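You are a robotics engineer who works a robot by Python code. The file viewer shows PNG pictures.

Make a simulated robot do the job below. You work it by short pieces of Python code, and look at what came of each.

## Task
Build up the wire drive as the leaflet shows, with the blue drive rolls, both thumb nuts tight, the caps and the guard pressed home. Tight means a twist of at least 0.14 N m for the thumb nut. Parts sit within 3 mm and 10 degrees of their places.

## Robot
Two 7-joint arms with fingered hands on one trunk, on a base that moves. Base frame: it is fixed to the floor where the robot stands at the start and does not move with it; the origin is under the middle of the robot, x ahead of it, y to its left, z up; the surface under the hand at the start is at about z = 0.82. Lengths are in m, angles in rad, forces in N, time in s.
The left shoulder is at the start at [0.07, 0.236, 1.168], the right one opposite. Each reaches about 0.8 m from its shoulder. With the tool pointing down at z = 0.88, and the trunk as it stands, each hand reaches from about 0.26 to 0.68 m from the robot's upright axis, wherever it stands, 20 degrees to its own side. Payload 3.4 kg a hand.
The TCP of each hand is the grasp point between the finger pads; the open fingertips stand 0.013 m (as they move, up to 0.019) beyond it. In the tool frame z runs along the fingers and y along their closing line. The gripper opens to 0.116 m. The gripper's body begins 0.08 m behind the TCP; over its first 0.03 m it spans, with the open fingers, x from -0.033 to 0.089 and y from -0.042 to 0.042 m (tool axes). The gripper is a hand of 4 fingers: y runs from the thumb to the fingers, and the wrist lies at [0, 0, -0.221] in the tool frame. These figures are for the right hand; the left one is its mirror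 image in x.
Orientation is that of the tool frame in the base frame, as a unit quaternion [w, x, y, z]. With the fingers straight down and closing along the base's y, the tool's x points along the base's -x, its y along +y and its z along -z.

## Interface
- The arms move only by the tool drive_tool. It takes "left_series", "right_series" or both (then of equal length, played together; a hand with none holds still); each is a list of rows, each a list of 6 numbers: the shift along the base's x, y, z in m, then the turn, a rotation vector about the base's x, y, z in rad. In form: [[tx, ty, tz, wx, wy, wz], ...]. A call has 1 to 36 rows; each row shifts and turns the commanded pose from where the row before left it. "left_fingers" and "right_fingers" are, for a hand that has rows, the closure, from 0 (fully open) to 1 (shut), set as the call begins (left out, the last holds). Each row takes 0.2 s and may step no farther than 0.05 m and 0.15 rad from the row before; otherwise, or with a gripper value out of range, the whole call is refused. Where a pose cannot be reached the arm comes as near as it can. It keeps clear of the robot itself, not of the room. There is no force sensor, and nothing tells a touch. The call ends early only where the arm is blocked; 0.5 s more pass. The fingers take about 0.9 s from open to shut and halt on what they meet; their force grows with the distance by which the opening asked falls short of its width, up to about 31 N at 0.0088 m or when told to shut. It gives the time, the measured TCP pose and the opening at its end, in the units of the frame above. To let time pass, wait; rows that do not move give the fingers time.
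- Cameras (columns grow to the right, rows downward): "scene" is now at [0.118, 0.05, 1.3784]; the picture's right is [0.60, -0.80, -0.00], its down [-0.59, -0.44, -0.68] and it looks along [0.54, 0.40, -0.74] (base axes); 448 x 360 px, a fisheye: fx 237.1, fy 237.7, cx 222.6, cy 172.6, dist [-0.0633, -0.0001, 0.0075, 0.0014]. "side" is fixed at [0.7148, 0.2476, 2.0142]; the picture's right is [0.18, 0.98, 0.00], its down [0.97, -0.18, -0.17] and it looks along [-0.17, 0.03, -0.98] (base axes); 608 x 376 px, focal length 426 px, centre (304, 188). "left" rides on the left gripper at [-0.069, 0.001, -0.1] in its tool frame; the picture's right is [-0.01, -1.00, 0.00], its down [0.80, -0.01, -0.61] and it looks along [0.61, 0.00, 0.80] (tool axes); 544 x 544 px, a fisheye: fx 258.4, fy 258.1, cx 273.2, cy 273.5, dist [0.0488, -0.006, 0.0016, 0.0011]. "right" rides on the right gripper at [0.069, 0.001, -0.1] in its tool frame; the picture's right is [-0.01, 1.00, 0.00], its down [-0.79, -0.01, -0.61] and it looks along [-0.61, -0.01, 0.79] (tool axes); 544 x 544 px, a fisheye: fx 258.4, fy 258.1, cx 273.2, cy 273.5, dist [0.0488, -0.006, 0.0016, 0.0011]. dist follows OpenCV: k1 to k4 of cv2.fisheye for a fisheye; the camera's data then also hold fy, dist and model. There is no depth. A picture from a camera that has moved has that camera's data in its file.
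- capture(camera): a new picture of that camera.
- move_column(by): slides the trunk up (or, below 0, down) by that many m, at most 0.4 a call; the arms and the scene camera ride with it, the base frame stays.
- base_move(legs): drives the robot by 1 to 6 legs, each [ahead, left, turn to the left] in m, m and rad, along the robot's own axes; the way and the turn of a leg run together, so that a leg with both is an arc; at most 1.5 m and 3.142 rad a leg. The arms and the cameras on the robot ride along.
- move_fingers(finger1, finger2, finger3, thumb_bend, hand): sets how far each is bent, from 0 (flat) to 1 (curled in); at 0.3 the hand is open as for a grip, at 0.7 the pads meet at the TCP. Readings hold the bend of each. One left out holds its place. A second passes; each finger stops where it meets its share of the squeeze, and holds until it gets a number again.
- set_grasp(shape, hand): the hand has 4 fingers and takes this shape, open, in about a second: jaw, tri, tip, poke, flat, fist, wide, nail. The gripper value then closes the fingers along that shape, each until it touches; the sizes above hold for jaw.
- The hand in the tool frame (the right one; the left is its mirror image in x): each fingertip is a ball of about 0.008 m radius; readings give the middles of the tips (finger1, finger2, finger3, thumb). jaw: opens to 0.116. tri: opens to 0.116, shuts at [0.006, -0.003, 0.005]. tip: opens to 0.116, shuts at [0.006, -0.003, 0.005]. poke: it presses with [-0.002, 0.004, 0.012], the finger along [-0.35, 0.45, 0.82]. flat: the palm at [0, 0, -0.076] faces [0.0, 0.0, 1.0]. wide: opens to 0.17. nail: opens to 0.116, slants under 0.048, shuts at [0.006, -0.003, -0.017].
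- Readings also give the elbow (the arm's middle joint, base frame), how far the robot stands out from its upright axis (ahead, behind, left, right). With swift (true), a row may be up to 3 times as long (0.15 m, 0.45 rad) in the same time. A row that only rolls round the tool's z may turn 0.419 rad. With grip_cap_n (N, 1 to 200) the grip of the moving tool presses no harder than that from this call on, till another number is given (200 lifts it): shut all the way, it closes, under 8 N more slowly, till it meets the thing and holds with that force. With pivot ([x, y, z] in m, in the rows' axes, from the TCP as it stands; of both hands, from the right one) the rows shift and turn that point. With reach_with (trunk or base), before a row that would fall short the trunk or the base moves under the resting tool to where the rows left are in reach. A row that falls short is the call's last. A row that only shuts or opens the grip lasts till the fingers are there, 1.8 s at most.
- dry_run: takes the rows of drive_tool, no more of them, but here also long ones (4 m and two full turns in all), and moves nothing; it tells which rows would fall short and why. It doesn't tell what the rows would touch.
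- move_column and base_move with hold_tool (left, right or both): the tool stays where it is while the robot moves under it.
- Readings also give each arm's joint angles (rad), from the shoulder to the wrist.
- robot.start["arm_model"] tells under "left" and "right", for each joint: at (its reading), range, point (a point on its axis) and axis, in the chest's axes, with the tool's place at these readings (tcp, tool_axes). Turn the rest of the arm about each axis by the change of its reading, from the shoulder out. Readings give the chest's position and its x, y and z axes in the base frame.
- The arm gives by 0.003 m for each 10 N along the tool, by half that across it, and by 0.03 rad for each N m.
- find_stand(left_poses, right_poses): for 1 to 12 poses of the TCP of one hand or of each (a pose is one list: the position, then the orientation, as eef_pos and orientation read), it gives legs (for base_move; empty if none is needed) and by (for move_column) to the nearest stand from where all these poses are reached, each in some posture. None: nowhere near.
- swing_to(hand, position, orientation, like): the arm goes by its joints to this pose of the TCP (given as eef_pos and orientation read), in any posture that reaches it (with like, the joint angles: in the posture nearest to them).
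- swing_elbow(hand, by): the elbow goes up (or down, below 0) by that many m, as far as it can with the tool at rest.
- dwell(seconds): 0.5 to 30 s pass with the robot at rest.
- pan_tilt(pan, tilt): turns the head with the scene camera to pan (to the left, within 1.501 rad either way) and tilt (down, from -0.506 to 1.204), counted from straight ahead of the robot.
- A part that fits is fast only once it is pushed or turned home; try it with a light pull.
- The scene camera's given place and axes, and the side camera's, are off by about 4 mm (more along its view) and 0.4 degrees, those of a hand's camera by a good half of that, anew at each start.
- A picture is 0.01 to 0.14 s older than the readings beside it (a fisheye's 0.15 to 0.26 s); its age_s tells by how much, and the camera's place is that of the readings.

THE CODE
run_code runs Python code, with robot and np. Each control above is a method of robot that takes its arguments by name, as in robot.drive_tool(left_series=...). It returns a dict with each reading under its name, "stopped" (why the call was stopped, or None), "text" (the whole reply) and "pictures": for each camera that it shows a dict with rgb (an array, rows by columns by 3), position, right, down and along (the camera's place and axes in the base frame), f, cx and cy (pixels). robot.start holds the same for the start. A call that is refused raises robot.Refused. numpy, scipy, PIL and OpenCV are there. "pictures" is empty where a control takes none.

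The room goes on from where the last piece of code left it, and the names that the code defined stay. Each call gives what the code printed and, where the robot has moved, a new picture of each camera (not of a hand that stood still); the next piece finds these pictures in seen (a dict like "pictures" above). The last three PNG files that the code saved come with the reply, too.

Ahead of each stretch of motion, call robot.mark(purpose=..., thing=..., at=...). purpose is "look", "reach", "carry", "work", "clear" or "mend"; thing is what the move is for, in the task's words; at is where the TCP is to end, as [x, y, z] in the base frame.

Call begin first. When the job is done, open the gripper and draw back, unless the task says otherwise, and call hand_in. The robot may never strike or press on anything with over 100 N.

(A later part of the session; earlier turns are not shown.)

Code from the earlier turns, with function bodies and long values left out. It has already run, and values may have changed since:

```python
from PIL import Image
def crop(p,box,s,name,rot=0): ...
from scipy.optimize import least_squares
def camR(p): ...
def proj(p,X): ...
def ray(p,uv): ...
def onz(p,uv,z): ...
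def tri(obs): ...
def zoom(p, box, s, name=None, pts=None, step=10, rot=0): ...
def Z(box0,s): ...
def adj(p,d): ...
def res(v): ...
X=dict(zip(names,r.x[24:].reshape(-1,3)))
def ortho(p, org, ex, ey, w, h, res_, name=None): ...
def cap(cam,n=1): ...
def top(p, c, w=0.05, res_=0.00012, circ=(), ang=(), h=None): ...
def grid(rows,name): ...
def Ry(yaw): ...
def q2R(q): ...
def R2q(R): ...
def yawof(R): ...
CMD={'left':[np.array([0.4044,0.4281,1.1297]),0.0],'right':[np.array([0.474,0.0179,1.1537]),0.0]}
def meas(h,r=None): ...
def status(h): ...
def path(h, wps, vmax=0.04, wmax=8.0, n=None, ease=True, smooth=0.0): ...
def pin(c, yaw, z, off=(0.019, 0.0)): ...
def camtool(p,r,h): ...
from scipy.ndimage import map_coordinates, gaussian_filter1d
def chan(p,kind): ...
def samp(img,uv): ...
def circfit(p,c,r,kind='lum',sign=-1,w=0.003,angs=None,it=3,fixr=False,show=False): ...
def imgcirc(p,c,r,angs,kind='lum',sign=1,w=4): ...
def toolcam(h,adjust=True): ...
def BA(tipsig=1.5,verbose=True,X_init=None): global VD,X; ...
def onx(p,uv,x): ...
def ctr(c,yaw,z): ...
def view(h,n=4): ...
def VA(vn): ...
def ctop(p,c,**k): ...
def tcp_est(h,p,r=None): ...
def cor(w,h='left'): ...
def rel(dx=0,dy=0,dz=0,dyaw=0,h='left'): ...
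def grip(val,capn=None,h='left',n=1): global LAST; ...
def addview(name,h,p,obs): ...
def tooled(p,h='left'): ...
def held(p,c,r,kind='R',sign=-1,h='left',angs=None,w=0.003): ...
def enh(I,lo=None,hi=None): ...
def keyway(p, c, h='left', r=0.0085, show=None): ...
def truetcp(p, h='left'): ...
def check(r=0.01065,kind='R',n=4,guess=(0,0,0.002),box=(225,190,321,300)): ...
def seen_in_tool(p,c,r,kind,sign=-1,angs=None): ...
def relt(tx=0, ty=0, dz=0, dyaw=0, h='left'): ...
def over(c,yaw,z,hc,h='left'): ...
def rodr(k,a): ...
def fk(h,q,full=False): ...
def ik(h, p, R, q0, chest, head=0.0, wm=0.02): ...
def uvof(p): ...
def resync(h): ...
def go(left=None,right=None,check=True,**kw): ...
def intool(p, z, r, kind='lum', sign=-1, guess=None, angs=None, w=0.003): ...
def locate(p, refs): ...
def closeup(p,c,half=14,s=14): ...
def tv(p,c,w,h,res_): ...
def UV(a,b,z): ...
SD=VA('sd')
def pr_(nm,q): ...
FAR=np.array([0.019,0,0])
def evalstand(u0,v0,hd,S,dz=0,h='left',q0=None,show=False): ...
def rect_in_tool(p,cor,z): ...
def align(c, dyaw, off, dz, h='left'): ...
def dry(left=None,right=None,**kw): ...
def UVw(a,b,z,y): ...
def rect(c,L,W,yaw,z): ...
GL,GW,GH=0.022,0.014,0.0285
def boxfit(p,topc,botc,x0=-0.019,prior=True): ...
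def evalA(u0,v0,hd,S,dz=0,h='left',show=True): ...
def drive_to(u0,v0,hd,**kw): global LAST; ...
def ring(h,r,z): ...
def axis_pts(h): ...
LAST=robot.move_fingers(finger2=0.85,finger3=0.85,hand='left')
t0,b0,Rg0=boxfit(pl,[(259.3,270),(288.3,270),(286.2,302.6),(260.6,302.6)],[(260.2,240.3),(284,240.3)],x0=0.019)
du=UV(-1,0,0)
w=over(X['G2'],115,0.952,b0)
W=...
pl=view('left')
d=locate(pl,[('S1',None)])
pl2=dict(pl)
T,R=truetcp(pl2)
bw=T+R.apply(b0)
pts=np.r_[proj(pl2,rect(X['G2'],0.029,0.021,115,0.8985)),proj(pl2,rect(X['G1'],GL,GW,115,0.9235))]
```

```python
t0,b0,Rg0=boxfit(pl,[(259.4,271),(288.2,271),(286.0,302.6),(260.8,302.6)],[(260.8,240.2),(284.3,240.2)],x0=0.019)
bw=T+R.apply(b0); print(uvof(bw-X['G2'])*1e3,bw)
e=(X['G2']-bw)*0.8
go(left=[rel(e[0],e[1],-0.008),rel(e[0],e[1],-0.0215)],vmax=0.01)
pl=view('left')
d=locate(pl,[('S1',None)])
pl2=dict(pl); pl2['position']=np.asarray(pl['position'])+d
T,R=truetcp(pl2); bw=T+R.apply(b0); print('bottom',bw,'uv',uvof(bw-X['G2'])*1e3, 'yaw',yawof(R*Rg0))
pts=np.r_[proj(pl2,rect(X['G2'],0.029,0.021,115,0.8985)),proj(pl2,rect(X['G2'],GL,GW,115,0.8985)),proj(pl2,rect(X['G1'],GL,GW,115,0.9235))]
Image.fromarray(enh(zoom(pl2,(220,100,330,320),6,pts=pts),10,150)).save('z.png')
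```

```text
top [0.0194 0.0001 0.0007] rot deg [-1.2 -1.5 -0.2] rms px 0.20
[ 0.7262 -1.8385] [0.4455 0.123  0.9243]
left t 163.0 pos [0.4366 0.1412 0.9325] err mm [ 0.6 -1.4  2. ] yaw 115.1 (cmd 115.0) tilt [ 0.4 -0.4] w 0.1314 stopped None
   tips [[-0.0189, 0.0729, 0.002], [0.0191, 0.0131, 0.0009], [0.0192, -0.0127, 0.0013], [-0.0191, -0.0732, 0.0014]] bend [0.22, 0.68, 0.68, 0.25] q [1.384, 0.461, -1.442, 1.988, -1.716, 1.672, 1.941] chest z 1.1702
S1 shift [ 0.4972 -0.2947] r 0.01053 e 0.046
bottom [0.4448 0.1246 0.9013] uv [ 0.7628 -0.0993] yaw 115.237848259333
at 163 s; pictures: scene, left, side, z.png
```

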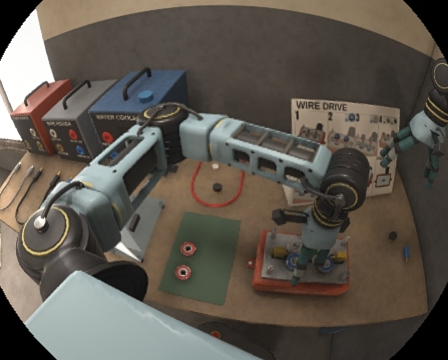

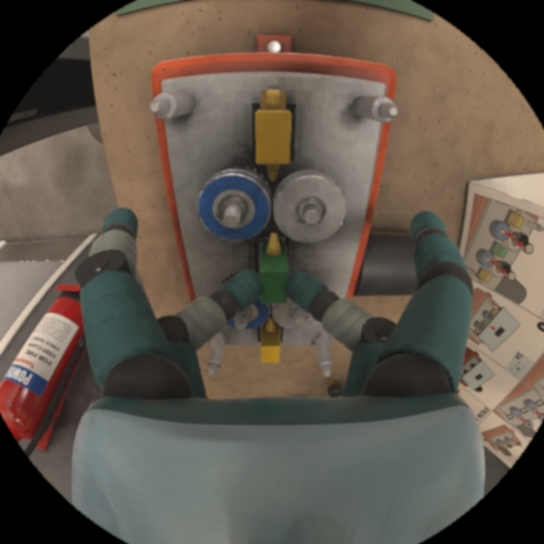

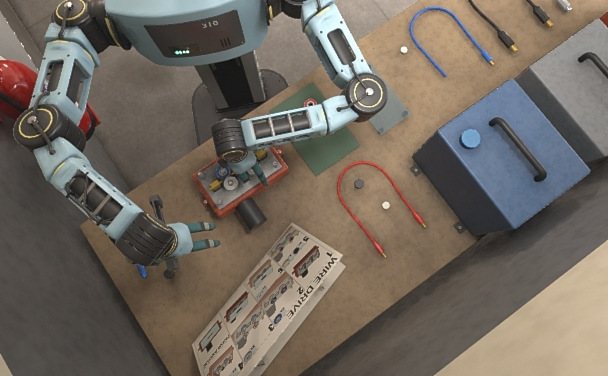

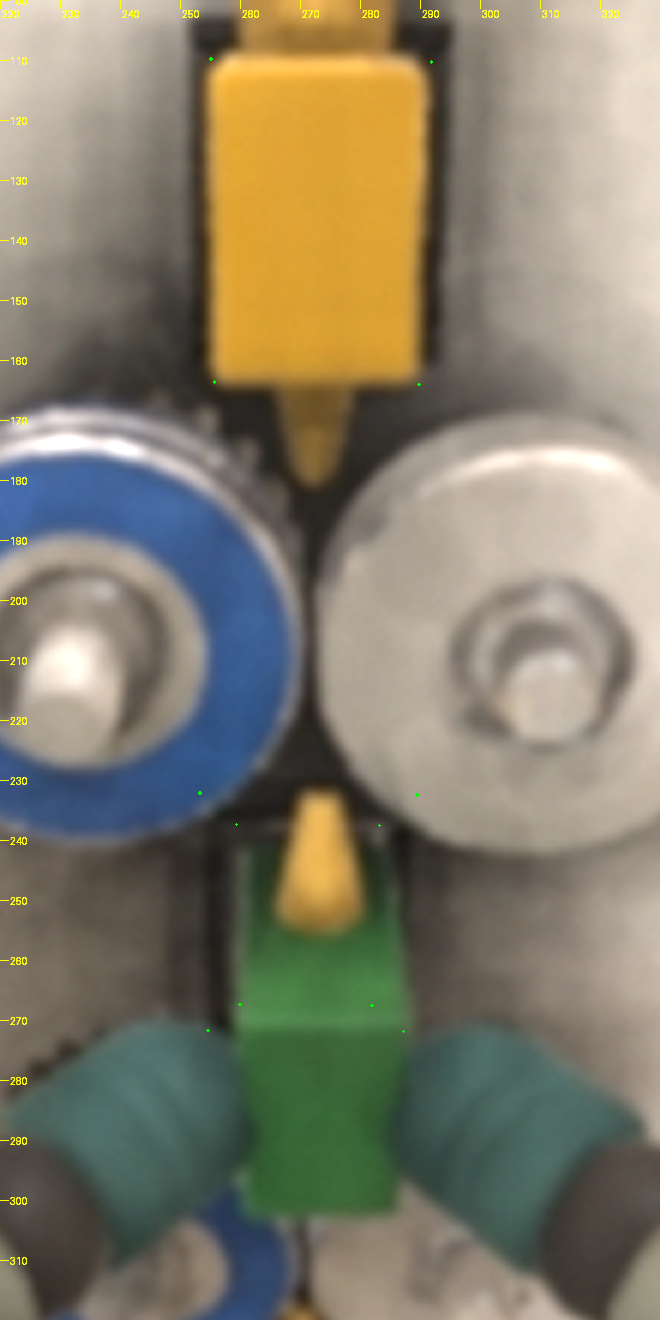

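```python
e=(X['G2']-bw)
go(left=[rel(e[0],e[1],-0.002),rel(e[0],e[1],-0.0072)],vmax=0.003)
pl=view('left')
d=locate(pl,[('S1',None)])
pl2=dict(pl); pl2['position']=np.asarray(pl['position'])+d
T,R=truetcp(pl2); bw=T+R.apply(b0); print('bottom',bw,'uv',uvof(bw-X['G2'])*1e3, 'yaw',yawof(R*Rg0))
pts=np.r_[proj(pl2,rect(X['G2'],0.029,0.021,115,0.8985)),proj(pl2,rect(X['G2'],GL,GW,115,0.9235)),proj(pl2,rect(X['G1'],GL,GW,115,0.9235))]
Image.fromarray(enh(zoom(pl2,(220,100,330,320),6,pts=pts),10,150)).save('z.png')
```

```text
left t 164.3 pos [0.4361 0.1424 0.9241] err mm [0.8 0.  0.8] yaw 115.1 (cmd 115.0) tilt [ 0.4 -0.4] w 0.1314 stopped None
   tips [[-0.0189, 0.0729, 0.002], [0.0191, 0.0131, 0.0009], [0.0192, -0.0127, 0.0013], [-0.0191, -0.0732, 0.0014]] bend [0.22, 0.68, 0.68, 0.25] q [1.372, 0.463, -1.454, 1.99, -1.733, 1.66, 1.941] chest z 1.1702
S1 shift [ 0.7792 -0.6037] r 0.01063 e 0.041
bottom [0.4439 0.1246 0.8947] uv [-0.0837  0.2842] yaw 115.18731428861844
at 164 s; pictures: scene, left, side, z.png
```

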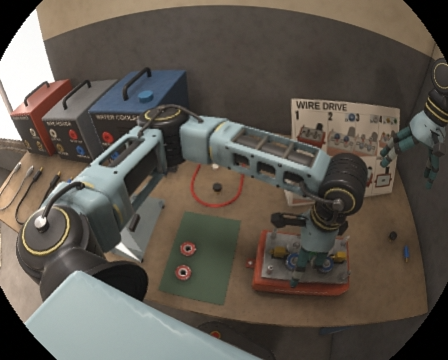

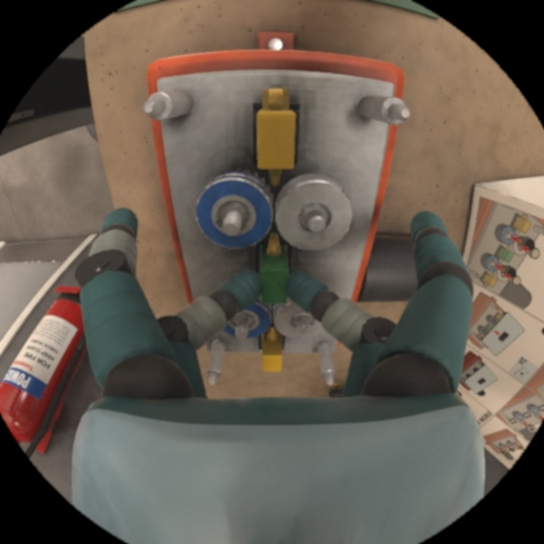

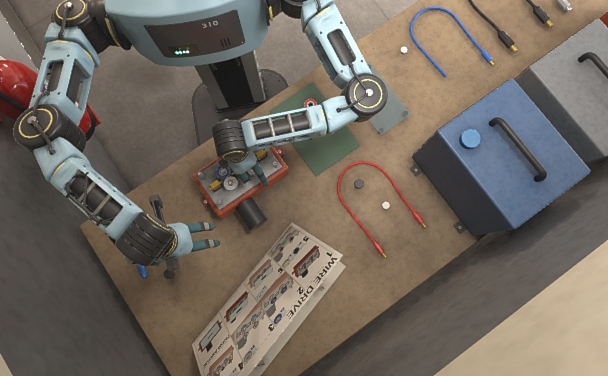

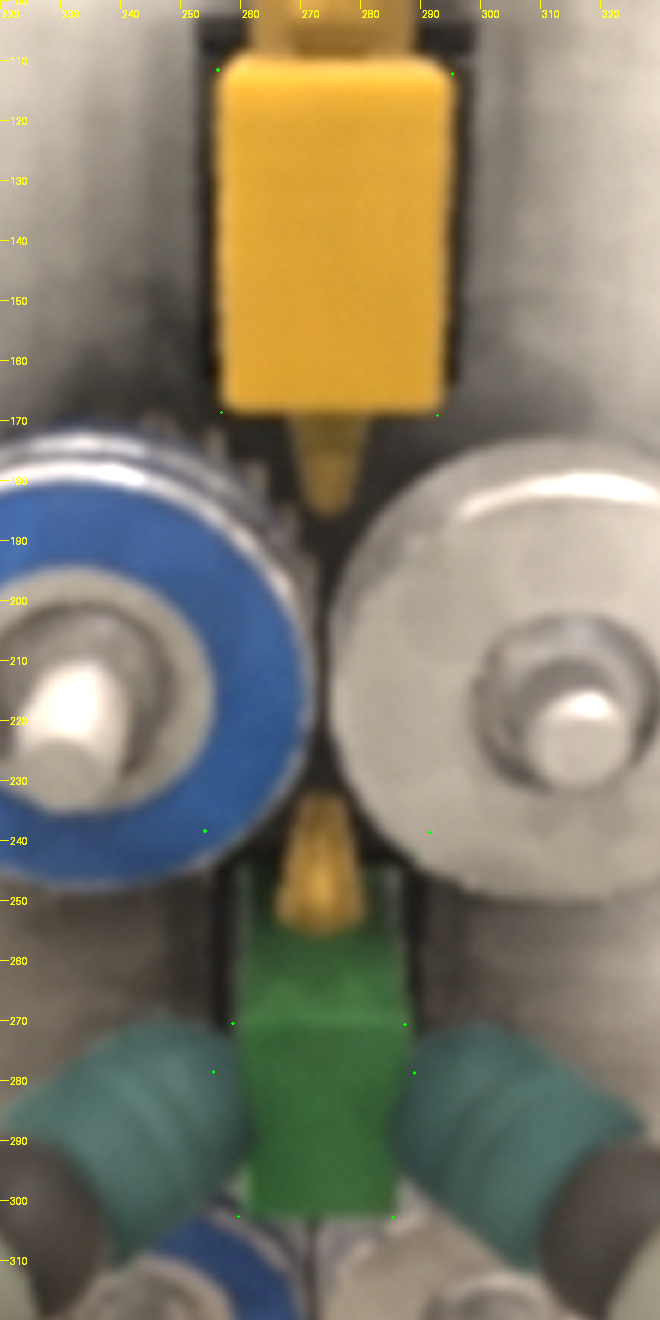

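```python
p0=CMD['left'][0].copy()
robot.mark(purpose='clear',thing='green wire guide',at=[float(p0[0]),float(p0[1]),0.972])
LAST=robot.move_fingers(finger1=0.02,thumb_bend=0.02,finger2=0.52,finger3=0.52,hand='left'); status('left')
pl=view('left')
Image.fromarray(enh(zoom(pl,(200,180,350,340),6),10,150)).save('z.png')
```

```text
left t 165.8 pos [0.4361 0.1425 0.9239] err mm [0.8 0.1 0.6] yaw 115.1 (cmd 115.0) tilt [ 0.4 -0.4] w 0.1655 stopped None
   tips [[-0.0191, 0.0894, -0.0088], [0.0188, 0.0319, 0.0045], [0.0191, -0.0332, 0.0042], [-0.019, -0.0916, -0.0105]] bend [0.02, 0.53, 0.53, 0.0] q [1.372, 0.463, -1.456, 1.99, -1.733, 1.66, 1.941] chest z 1.1702
at 166 s; pictures: scene, left, side, z.png
```

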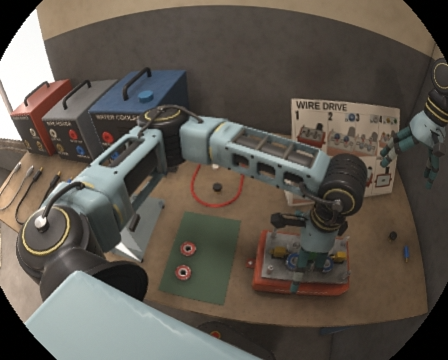

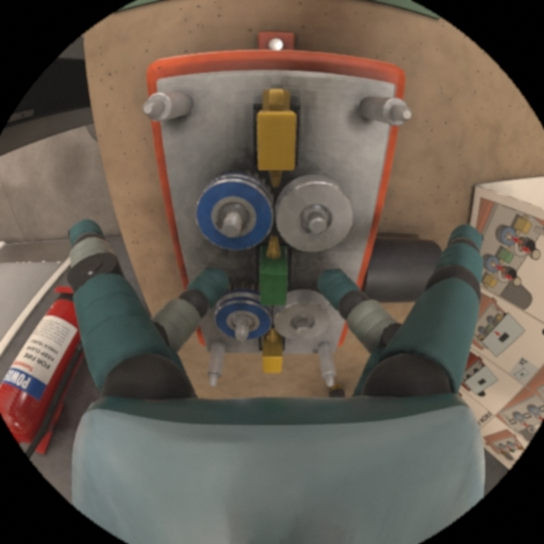

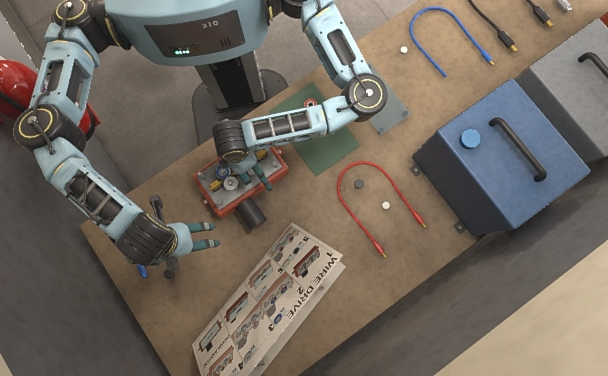

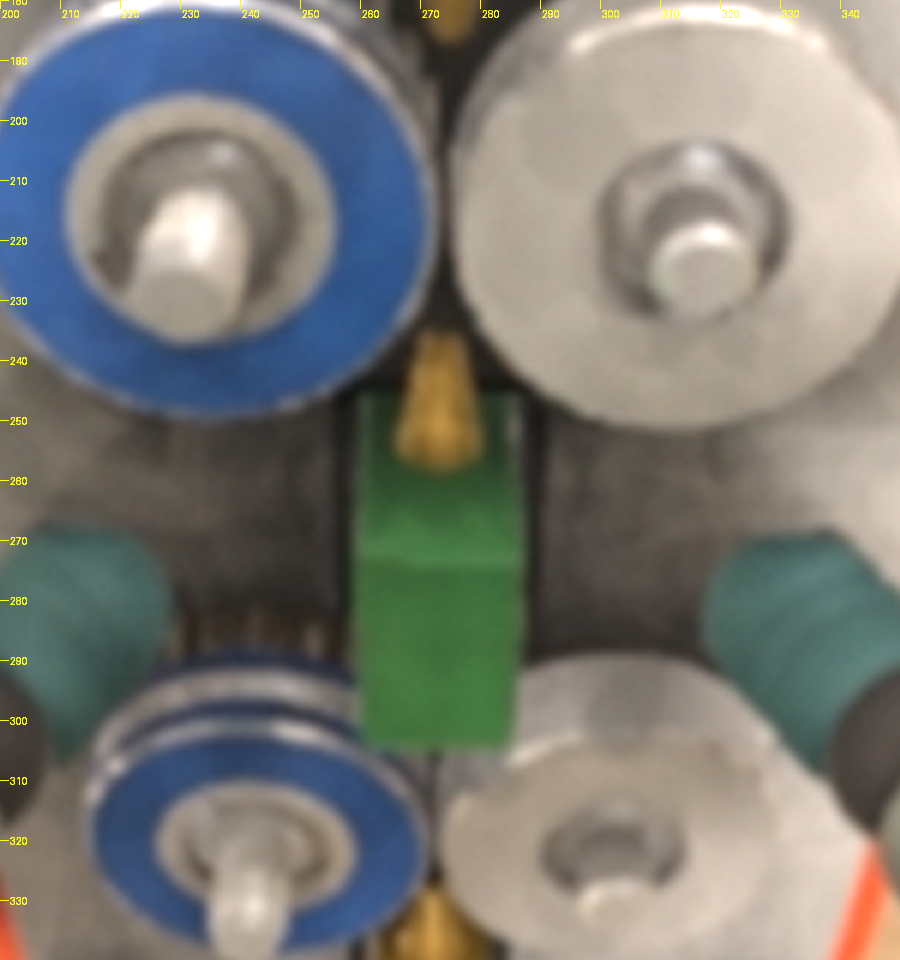

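```python
ps=cap('side',6); sd=dict(SD); sd['rgb']=ps['rgb']; sd['f32']=ps['f32']
c,r,e=circfit(sd,[0.5266,0.4422,0.845],0.013,'R',1,w=0.005); print(c,r,e)
NU1=np.array([0.5266,0.4422,0.845])
wn=over(NU1,160,0.880,FAR)
robot.mark(purpose='reach',thing='thumb nut',at=[float(wn[0]),float(wn[1]),0.845])
go(left=[rel(0,0,0.025),rel(0.003,0.008,0.045,2),UVw(0.56,0.09,0.965,140),(wn[0]-0.005,wn[1]-0.015,0.915,158),wn],smooth=1.0,vmax=0.035)
pl=view('left')
Image.fromarray(enh(zoom(pl,(225,205,325,305),10),5,150)).save('z.png')
```

```text
[0.5279 0.4415 0.845 ] 0.014223374017170762 0.2919756880867368
left t 170.1 pos [0.5089 0.4449 0.8804] err mm [ 0.2 -3.8  0.4] yaw 159.9 (cmd 160.0) tilt [0.5 0.1] w 0.1656 stopped None
   tips [[-0.0177, 0.0907, -0.0107], [0.0188, 0.0338, 0.0039], [0.0185, -0.0337, 0.0043], [-0.019, -0.0916, -0.0105]] bend [0.03, 0.52, 0.52, 0.0] q [1.251, 1.237, -1.398, 1.857, -1.716, 1.468, 1.833] chest z 1.169
at 170 s; pictures: scene, left, side, z.png
```

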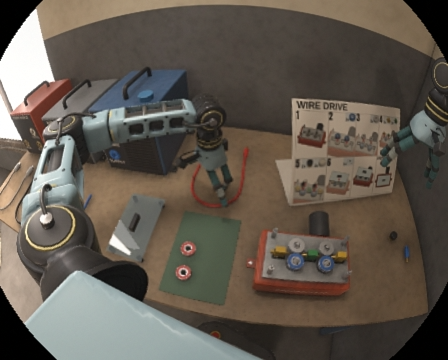

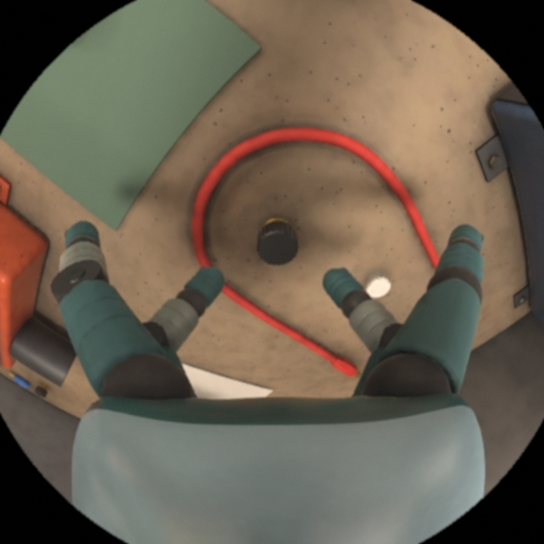

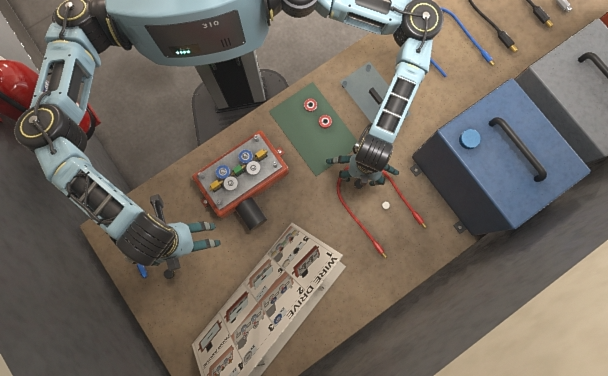

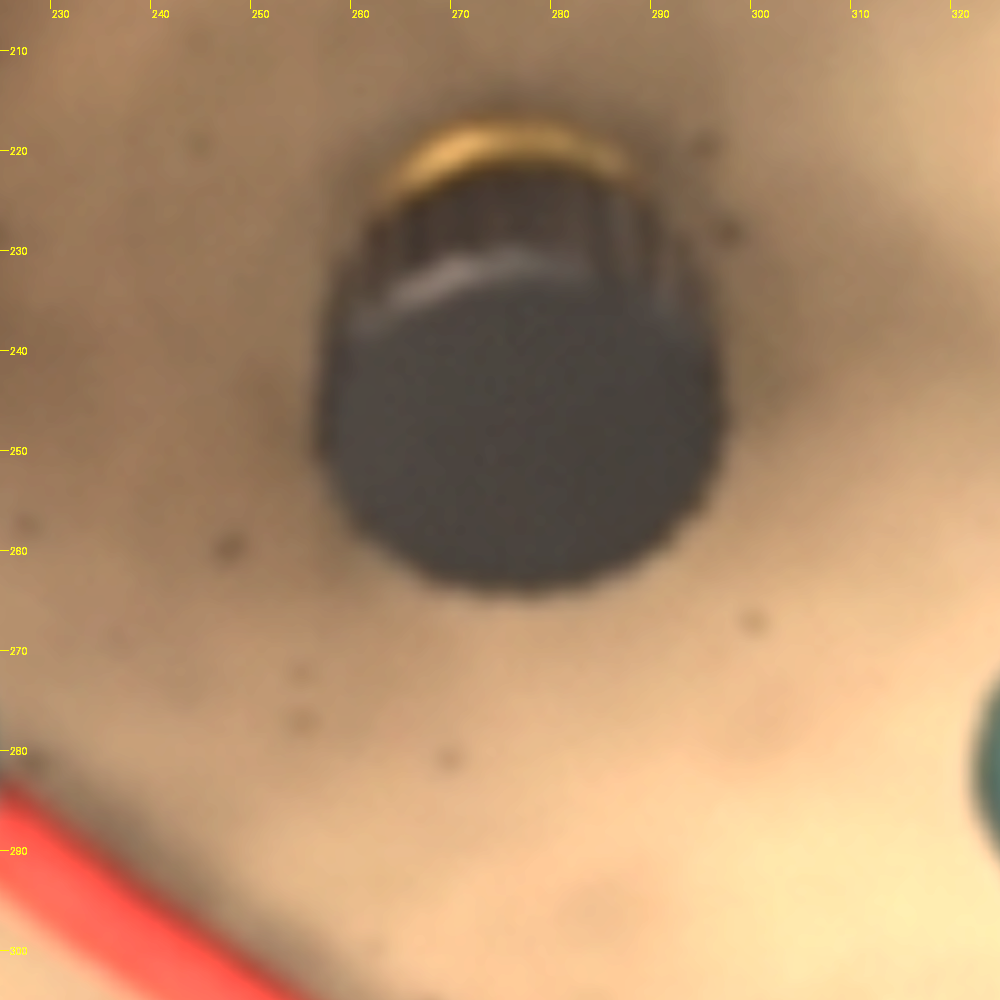

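```python
T,R=truetcp(pl); print('tcp',T)
far=np.arange(-110,111,4)-20   # the side away from the camera (azimuth -20)
for z in (0.839,0.842,0.845,0.848):
    c0=onz(pl,np.array([277,247.]),z)
    c,r,e=circfit(pl,c0,0.013,'R',1,angs=np.arange(-85,86,4)-20)
    nb=onz(pl,np.array([276.3,217.3]),0.82)
    # bottom edge of the knob: the z at which its near edge is r from the axis
    zs=np.linspace(0.82,0.84,201); dd=[np.linalg.norm((onz(pl,np.array([276.3,221.3]),zz)-c)[:2]) for zz in zs]
    zs2=np.linspace(0.825,0.855,301); d2=[np.linalg.norm((onz(pl,np.array([276.3,230.0]),zz)-c)[:2]) for zz in zs2]
    print(z,c,'r %.4f e %.2f'%(r,e),'collar r %.4f'%np.linalg.norm((nb-c)[:2]),'knob bottom z %.4f'%zs[np.argmin(np.abs(np.array(dd)-r))],'near top edge z %.4f'%zs2[np.argmin(np.abs(np.array(d2)-r))])
q=onz(pl,np.array([(263,225.3),(265,222),(269,218.8),(276.3,217.3),(283,218.3),(288.5,221.5)]),0.82)
f=least_squares(lambda a:np.linalg.norm(q[:,:2]-a[:2],axis=1)-a[2],[0.527,0.442,0.01]); print(f.x)
```

```text
tcp [0.5081 0.4459 0.8807]
0.839 [0.5287 0.441  0.839 ] r 0.0134 e 0.12 collar r 0.0128 knob bottom z 0.8274 near top edge z 0.8395
0.842 [0.5269 0.4415 0.842 ] r 0.0131 e 0.12 collar r 0.0109 knob bottom z 0.8307 near top edge z 0.8425
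0.845 [0.5251 0.4421 0.845 ] r 0.0129 e 0.11 collar r 0.0090 knob bottom z 0.8339 near top edge z 0.8455
0.848 [0.5233 0.4427 0.848 ] r 0.0126 e 0.11 collar r 0.0071 knob bottom z 0.8372 near top edge z 0.8485
[0.5267 0.4419 0.0108]
at 170 s; pictures: none, as the robot has not moved
```

```python
NU1=np.array([0.5268,0.4416,0.842]); NR=0.0131; NH=0.022
wn=over(NU1,160,0.8398,[0.019,0.0002])
go(left=[(wn[0],wn[1]+0.001,0.862,160),(wn[0],wn[1]+0.001,wn[2],160)],vmax=0.014,extra={'grip_cap_n':200})
pl=view('left'); T,R=truetcp(pl); print(T)
def nutin(p,guess,angs=np.arange(-80,81,4),h='left'):
    q=tooled(p,h); o=np.asarray(q['position']); c=np.array(guess,float)
    c,r,e=circfit(q,c,NR,'R',1,angs=angs); return c,r,e
c,r,e=nutin(pl,[0.019,0,T[2]-0.842]); print(c,r,e)
a=np.radians(np.arange(0,360,15)); 
Image.fromarray(enh(zoom(pl,(200,220,350,340),7,pts=np.r_[proj(tooled(pl),c+r*np.stack([np.cos(a),np.sin(a),0*a],1)),proj(tooled(pl),np.array(LAST['left_fingertips']))]),5,150)).save('z.png')
```

```text
left t 171.6 pos [0.5099 0.448  0.8408] err mm [ 0.9 -1.3  1. ] yaw 159.7 (cmd 160.0) tilt [ 0.3 -0.1] w 0.1656 stopped None
   tips [[-0.0177, 0.0907, -0.0107], [0.0188, 0.0338, 0.0039], [0.0185, -0.0337, 0.0043], [-0.019, -0.0916, -0.0105]] bend [0.03, 0.52, 0.52, 0.0] q [1.18, 1.208, -1.431, 1.805, -1.763, 1.377, 1.819] chest z 1.169
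[0.5088 0.4496 0.8409]
[ 0.02   -0.0015 -0.0011] 0.0126854671635413 0.0753714886446398
at 172 s; pictures: scene, left, side, z.png
```

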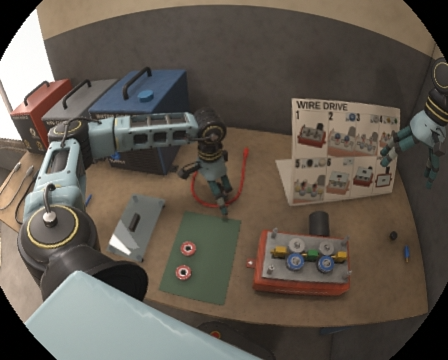

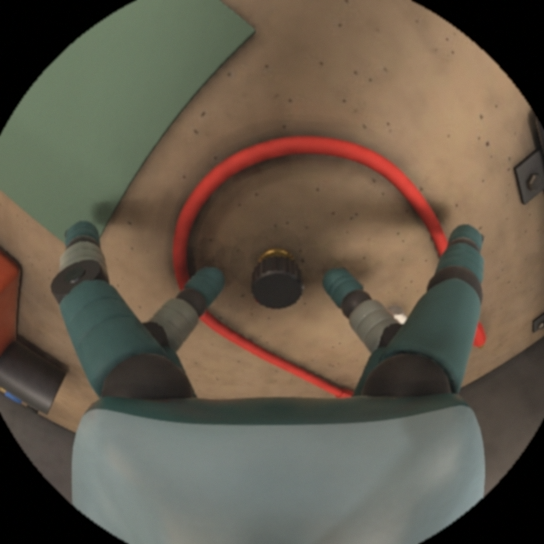

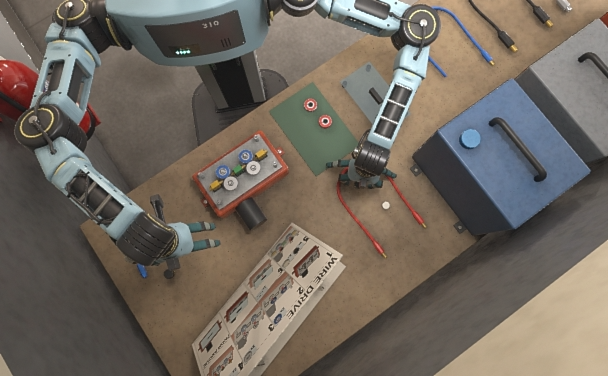

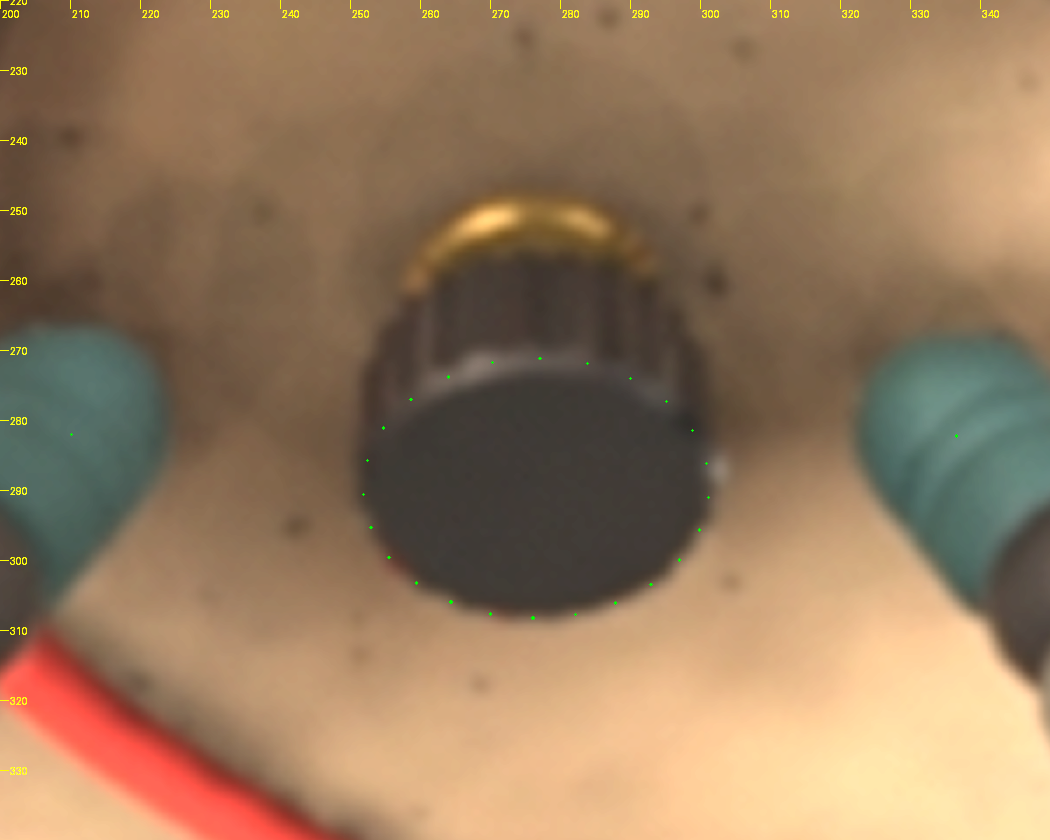

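```python
LAST=robot.move_fingers(finger2=0.85,finger3=0.85,hand='left'); status('left')
pl=view('left'); T,R=truetcp(pl); print(T)
c,r,e=nutin(pl,[0.0197,-0.001,-0.0015],angs=np.arange(-55,56,3)); print(c,r,e)
Image.fromarray(enh(zoom(pl,(200,220,350,340),7,pts=np.r_[proj(tooled(pl),c+r*np.stack([np.cos(a),np.sin(a),0*a],1)),proj(tooled(pl),np.array(LAST['left_fingertips']))]),5,150)).save('z.png')
```

```text
left t 172.4 pos [0.51   0.448  0.8408] err mm [ 1.  -1.3  1. ] yaw 159.7 (cmd 160.0) tilt [ 0.3 -0.1] w 0.1656 stopped None
   tips [[-0.0177, 0.0907, -0.0107], [0.0196, 0.0178, 0.003], [0.0189, -0.0184, 0.0024], [-0.019, -0.0916, -0.0105]] bend [0.03, 0.63, 0.63, 0.0] q [1.18, 1.208, -1.431, 1.805, -1.765, 1.377, 1.819] chest z 1.169
[0.5089 0.4496 0.8408]
[ 0.0212  0.0001 -0.0015] 0.012695088348979684 0.07108519520225565
at 172 s; pictures: scene, side, z.png
```

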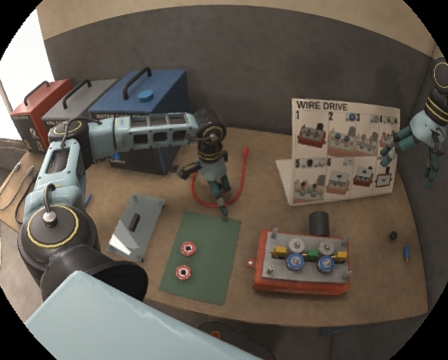

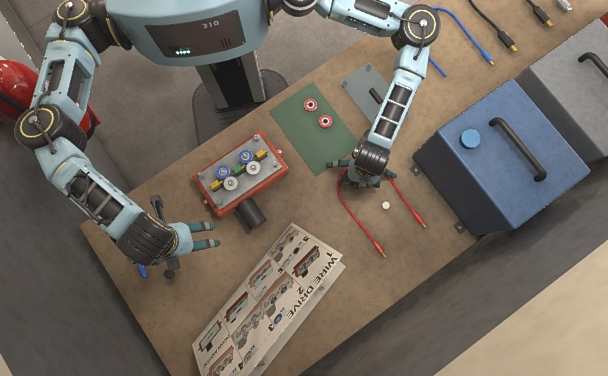

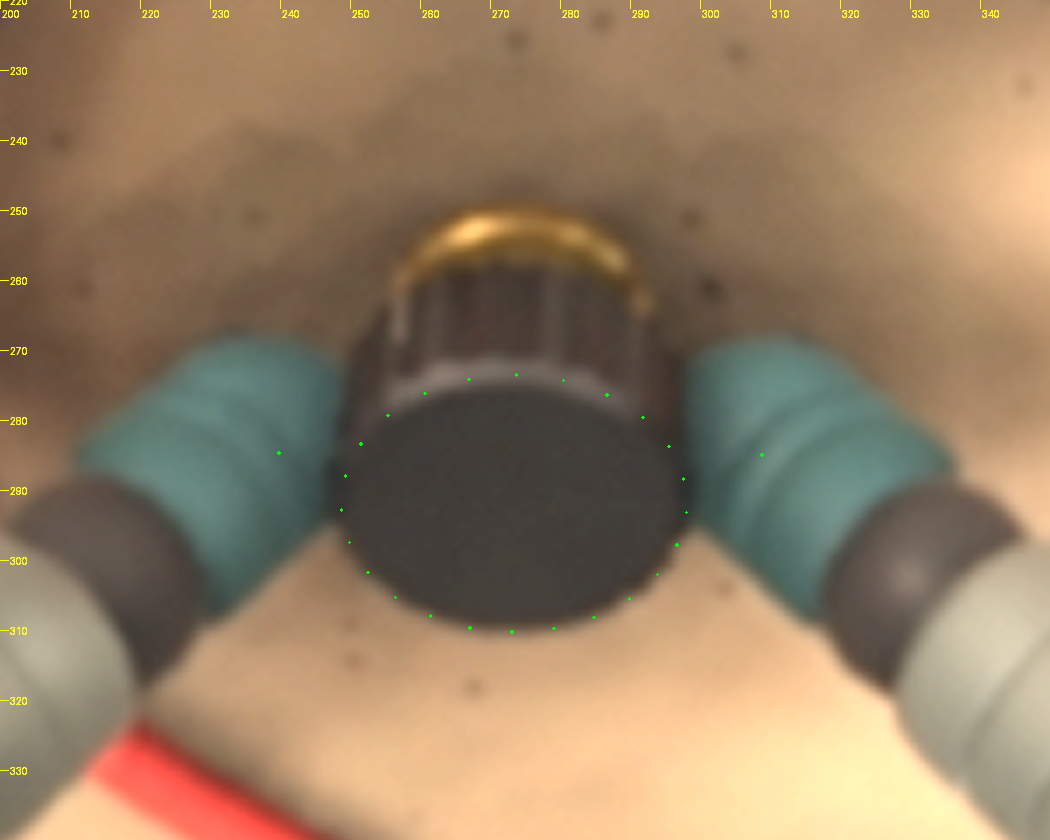

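```python
hcN=np.array([0.0208,0.0001,-0.002])
w=over(X['S1'],160,0.955,hcN)
robot.mark(purpose='carry',thing='thumb nut',at=[float(w[0]),float(w[1]),0.94])
W=[rel(0,0,0.02),rel(-0.005,-0.02,0.085),UVw(0.555,0.075,0.972,160),(w[0]+0.004,w[1]+0.012,0.972,160),w]
go(left=W,smooth=1.0,vmax=0.035)
pl=view('left'); T,R=truetcp(pl); print(T)
c,r,e=nutin(pl,hcN,angs=np.arange(-55,56,3)); print(c,r,e)
def circ3(c,r,n=24):
    a=np.radians(np.arange(n)*360/n); return np.asarray(c)+r*np.stack([np.cos(a),np.sin(a),0*a],1)
pts=np.r_[proj(tooled(pl),circ3(c,r)),proj(pl,circ3(np.r_[X['S1'][:2],0.9137],0.01067)),proj(pl,circ3(np.r_[X['P1'][:2],0.9137],0.0183))]
Image.fromarray(enh(zoom(pl,(200,190,370,340),7,pts=pts),5,200)).save('z.png')
```

```text
left t 176.5 pos [0.3931 0.1557 0.9563] err mm [ 0.9 -0.3  1.3] yaw 159.7 (cmd 160.0) tilt [ 0.3 -0.1] w 0.1656 stopped None
   tips [[-0.0177, 0.0907, -0.0107], [0.0196, 0.0178, 0.003], [0.0189, -0.0184, 0.0024], [-0.019, -0.0916, -0.0105]] bend [0.03, 0.64, 0.64, 0.0] q [1.4, 0.513, -1.391, 2.173, -1.649, 1.735, 2.852] chest z 1.1697
[0.3912 0.1562 0.9573]
[ 0.0207  0.0004 -0.002 ] 0.012649324784123192 0.07949067389554157
at 176 s; pictures: scene, left, side, z.png
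```

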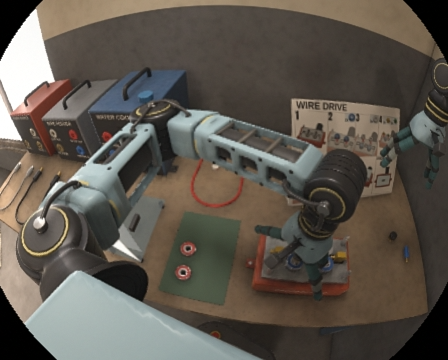

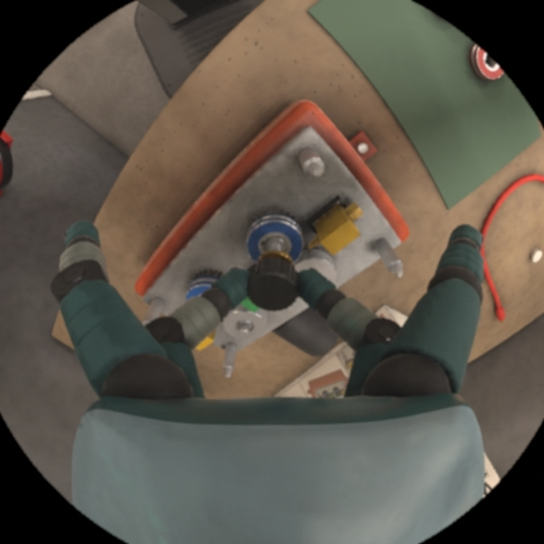

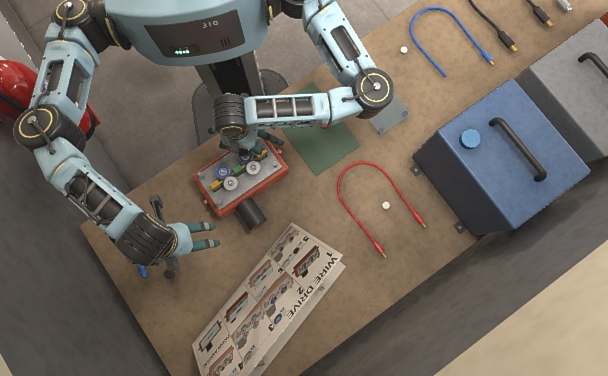

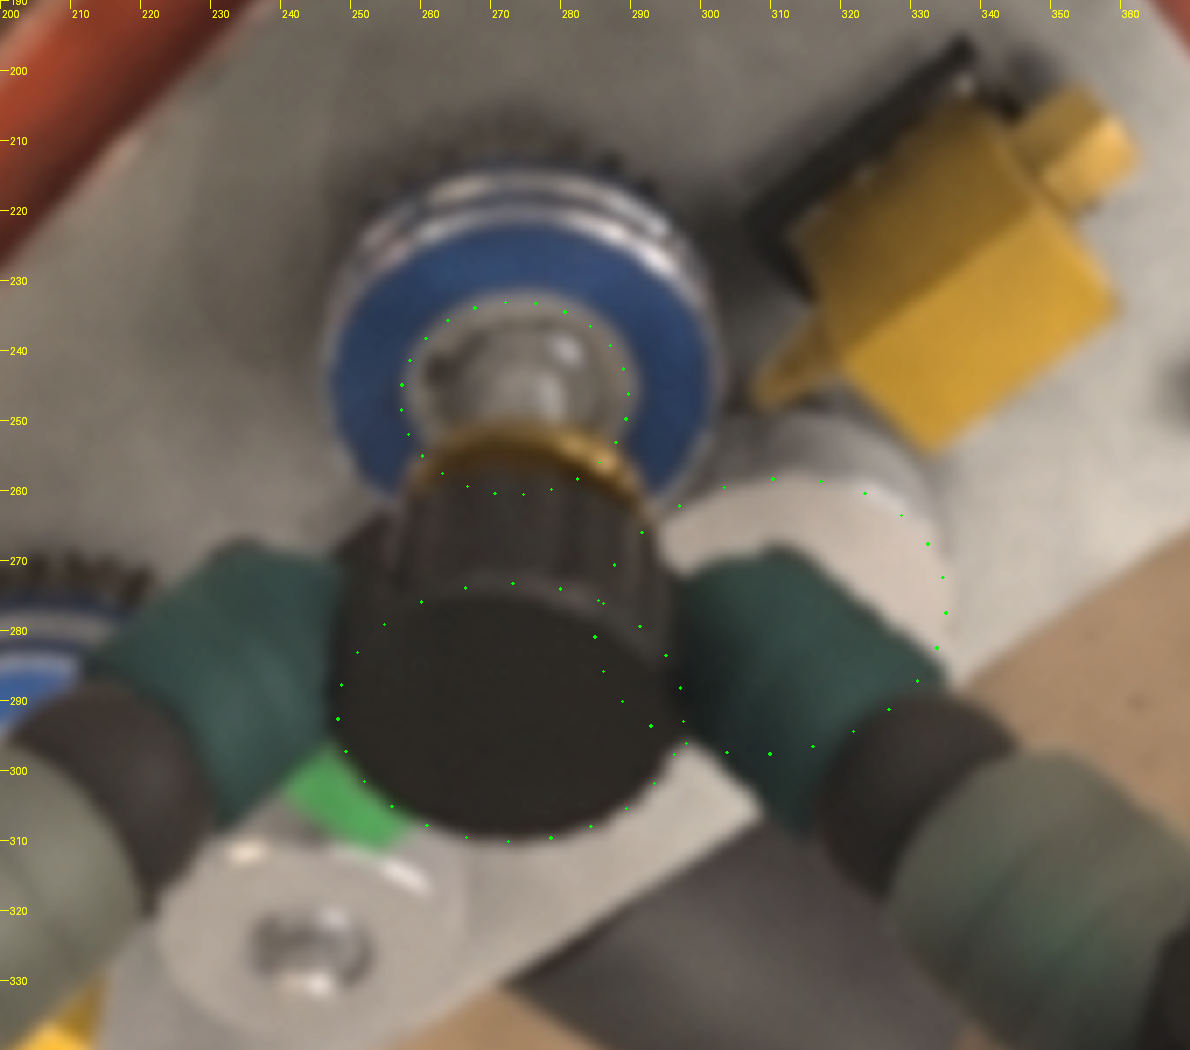

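```python
pl=view('left',10)
def edgepts(p,G,dirs,kind,sign,w,n=41):
    img=chan(p,kind); t=np.linspace(-w,w,n); S=G[:,None,:]+dirs[:,None,:]*t[None,:,None]
    g=gaussian_filter1d(samp(img,proj(p,S)),1.5,axis=1,order=1,mode='nearest'); g=np.abs(g) if sign==0 else sign*g
    j=g.argmax(1); return proj(p,G+dirs*t[j][:,None])
tp=tooled(pl)
cb,rb,eb,E=circfit(tp,[0.0205,-0.001,0.020],0.0108,'R-B',-1,w=0.002,angs=np.arange(105,256,5),fixr=True,show=True); print('collar',cb,rb,eb)
cb2,rb2,eb2=circfit(tp,cb,0.0108,'R-B',-1,w=0.002,angs=np.arange(105,256,5)); print('collar free',cb2,rb2,eb2)
ch,rh,eh,E2=circfit(pl,np.r_[X['S1'][:2],0.9137],0.01067,'R',-1,angs=np.arange(50,271,4),show=True); print('hub',(ch-X['S1'])[:2]*1e3,rh,eh)
pts=np.r_[proj(tp,E),proj(pl,E2)]
A=enh(zoom(pl,(240,210,310,280),10,pts=pts),5,200)
pts=np.r_[proj(pl,np.array([X['postFL'],X['postBL']])),proj(pl,rect(X['G1'],GL,GW,115,0.9235))]
B=enh(zoom(pl,(290,140,420,290),700/150,pts=pts),5,200)
grid([[A,B[:A.shape[0]]]],'z.png')
```

```text
collar [ 0.0192 -0.0004  0.02  ] 0.0108 0.07987817116804005
collar free [ 0.0192 -0.0004  0.02  ] 0.010780850614995388 0.08708388896871457
hub [-0.6608  0.827 ] 0.010971118628247678 0.04115857239457739
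at 176 s; pictures: z.png
```

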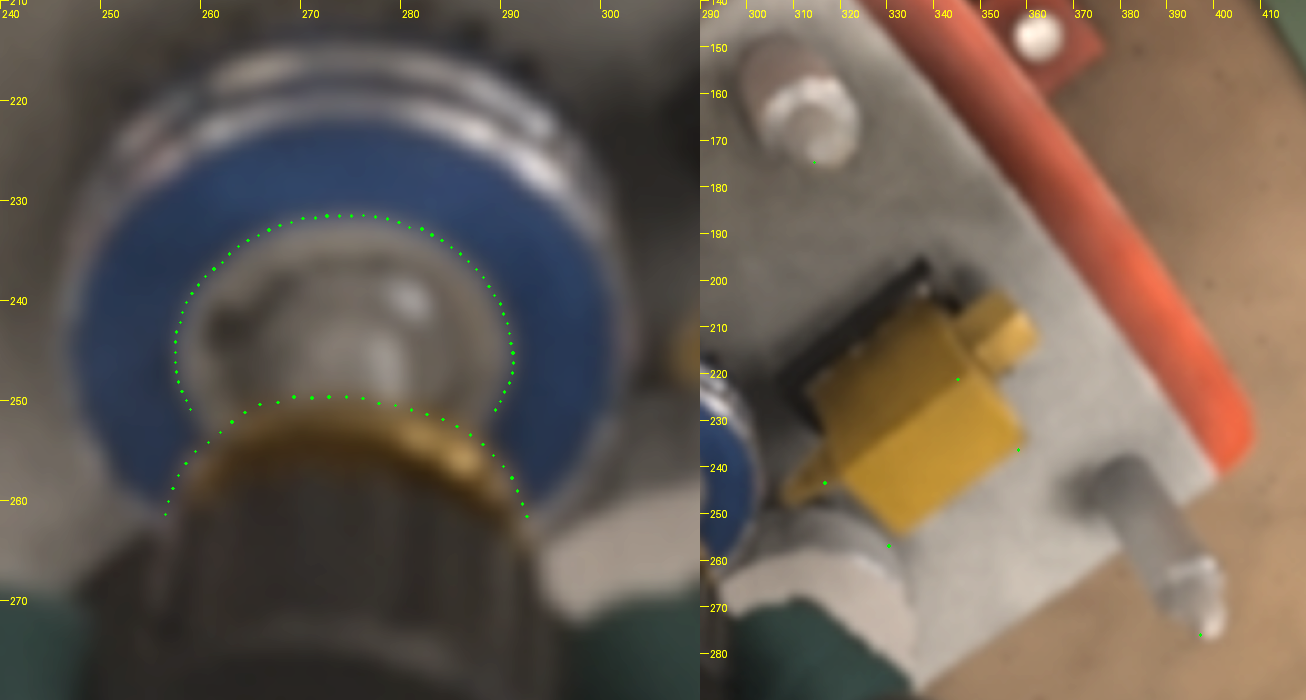

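```python
bN=np.array([0.0208,-0.0003,0.020])
def nutoff(p,S,b,h='left',angs=None):
    T,R=truetcp(p,h); bw=T+R.apply(b)
    az=np.degrees(np.arctan2(*(np.asarray(p['position'])-X[S])[[1,0]]))
    ch,rh,eh=circfit(p,np.r_[X[S][:2],0.9137],0.01067,'R',-1,angs=az+(np.arange(-100,101,4) if angs is None else angs))
    ch2,_,_=circfit(p,ch,0.0108,'R',-1,angs=az+(np.arange(-100,101,4) if angs is None else angs),fixr=True,w=0.0015)
    off=bw-ch2; print('hub r %.5f e %.2f'%(rh,eh),'bottom z %.4f'%bw[2],'off world mm',off[:2]*1e3,'tool',R.inv().apply([off[0],off[1],0])[:2]*1e3)
    return off,bw
off,bw=nutoff(pl,'S1',bN)
go(left=[rel(-off[0],-off[1],-0.007)],vmax=0.003)
pl=view('left',8); off,bw=nutoff(pl,'S1',bN,angs=np.arange(-75,76,3))
Image.fromarray(enh(zoom(pl,(230,210,320,320),9),5,200)).save('z.png')
```

```text
hub r 0.01102 e 0.04 bottom z 0.9374 off world mm [-0.0134 -0.4158] tool [0.1321 0.3945]
left t 177.7 pos [0.3933 0.1559 0.9491] err mm [ 1.1 -0.5  1.1] yaw 159.8 (cmd 160.0) tilt [0.2 0.1] w 0.1656 stopped None
   tips [[-0.0177, 0.0907, -0.0107], [0.0196, 0.0178, 0.003], [0.0189, -0.0184, 0.0024], [-0.019, -0.0916, -0.0105]] bend [0.03, 0.64, 0.64, 0.0] q [1.388, 0.517, -1.405, 2.171, -1.67, 1.723, 2.847] chest z 1.1697
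hub r 0.01075 e 0.03 bottom z 0.9287 off world mm [1.1204 0.8392] tool [ 0.7609 -1.175 ]
at 178 s; pictures: scene, left, side, z.png
```

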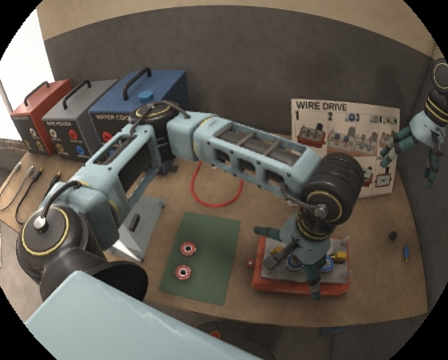

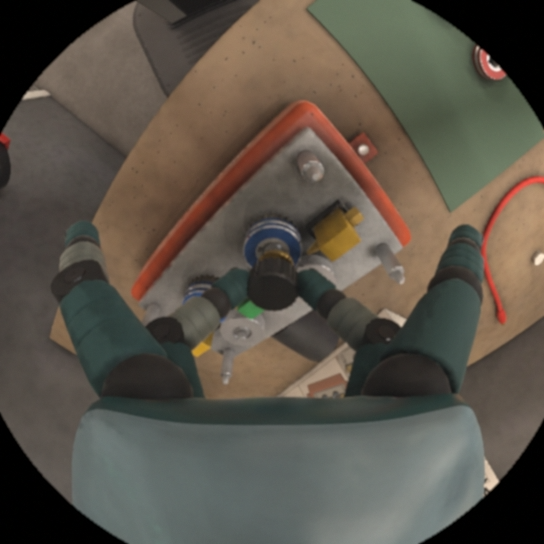

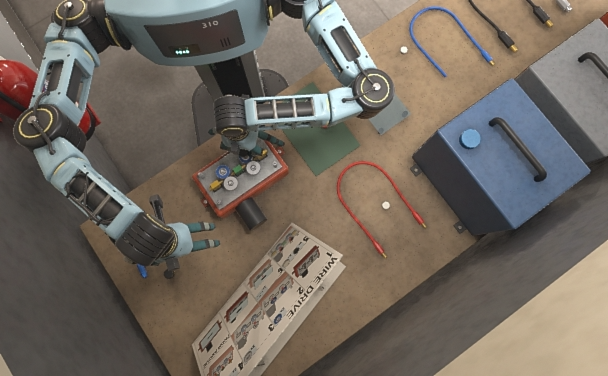

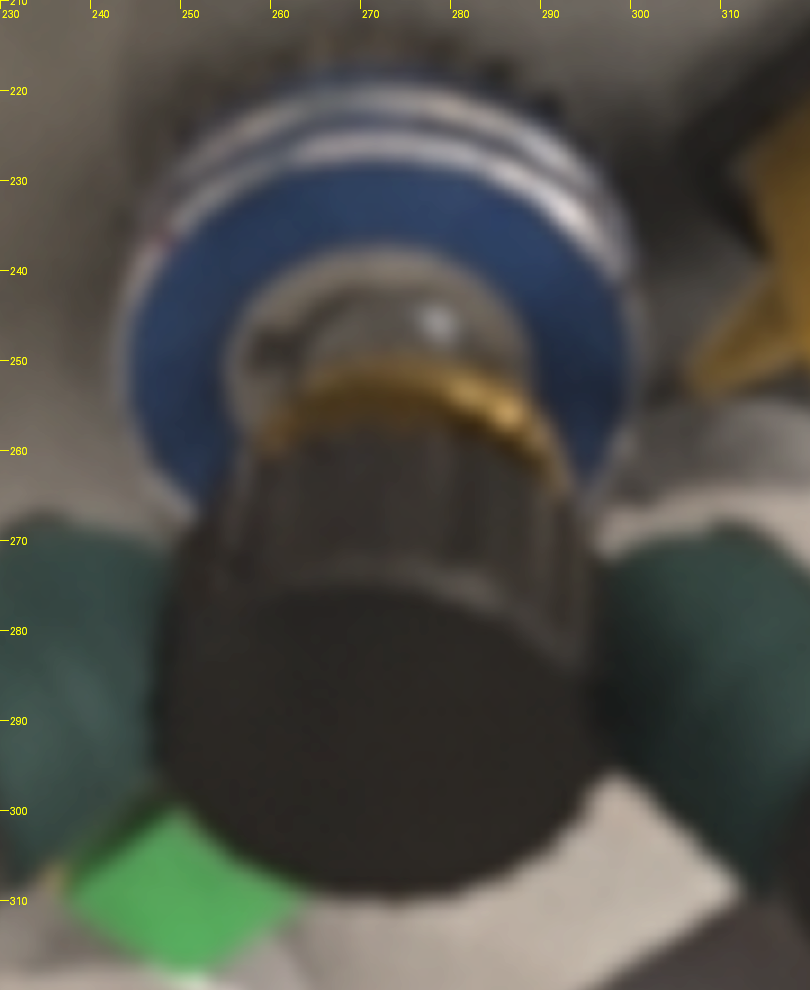

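```python
go(left=[rel(-off[0]*0.75,-off[1]*0.75,-0.001),rel(-off[0]*0.75,-off[1]*0.75,-0.0065)],vmax=0.002)
pl=view('left',8); off,bw=nutoff(pl,'S1',bN,angs=np.arange(-70,71,3))
c,r,e=nutin(pl,hcN,angs=np.arange(-55,56,3)); print(c,r,e)
Image.fromarray(enh(zoom(pl,(230,210,320,320),9),5,200)).save('z.png')
```

```text
left t 179.2 pos [0.3915 0.1559 0.9423] err mm [0.1 0.1 0.8] yaw 159.8 (cmd 160.0) tilt [0.4 0.1] w 0.1656 stopped None
   tips [[-0.0177, 0.0907, -0.0107], [0.0196, 0.0178, 0.003], [0.0189, -0.0184, 0.0024], [-0.019, -0.0916, -0.0105]] bend [0.03, 0.64, 0.64, 0.0] q [1.375, 0.517, -1.419, 2.175, -1.689, 1.712, 2.848] chest z 1.1697
hub r 0.01067 e 0.04 bottom z 0.9223 off world mm [-0.0641 -0.0751] tool [-0.0342  0.0926]
[ 0.0218  0.0003 -0.002 ] 0.012071485263083765 0.09177173231742636
at 179 s; pictures: scene, left, side, z.png
```

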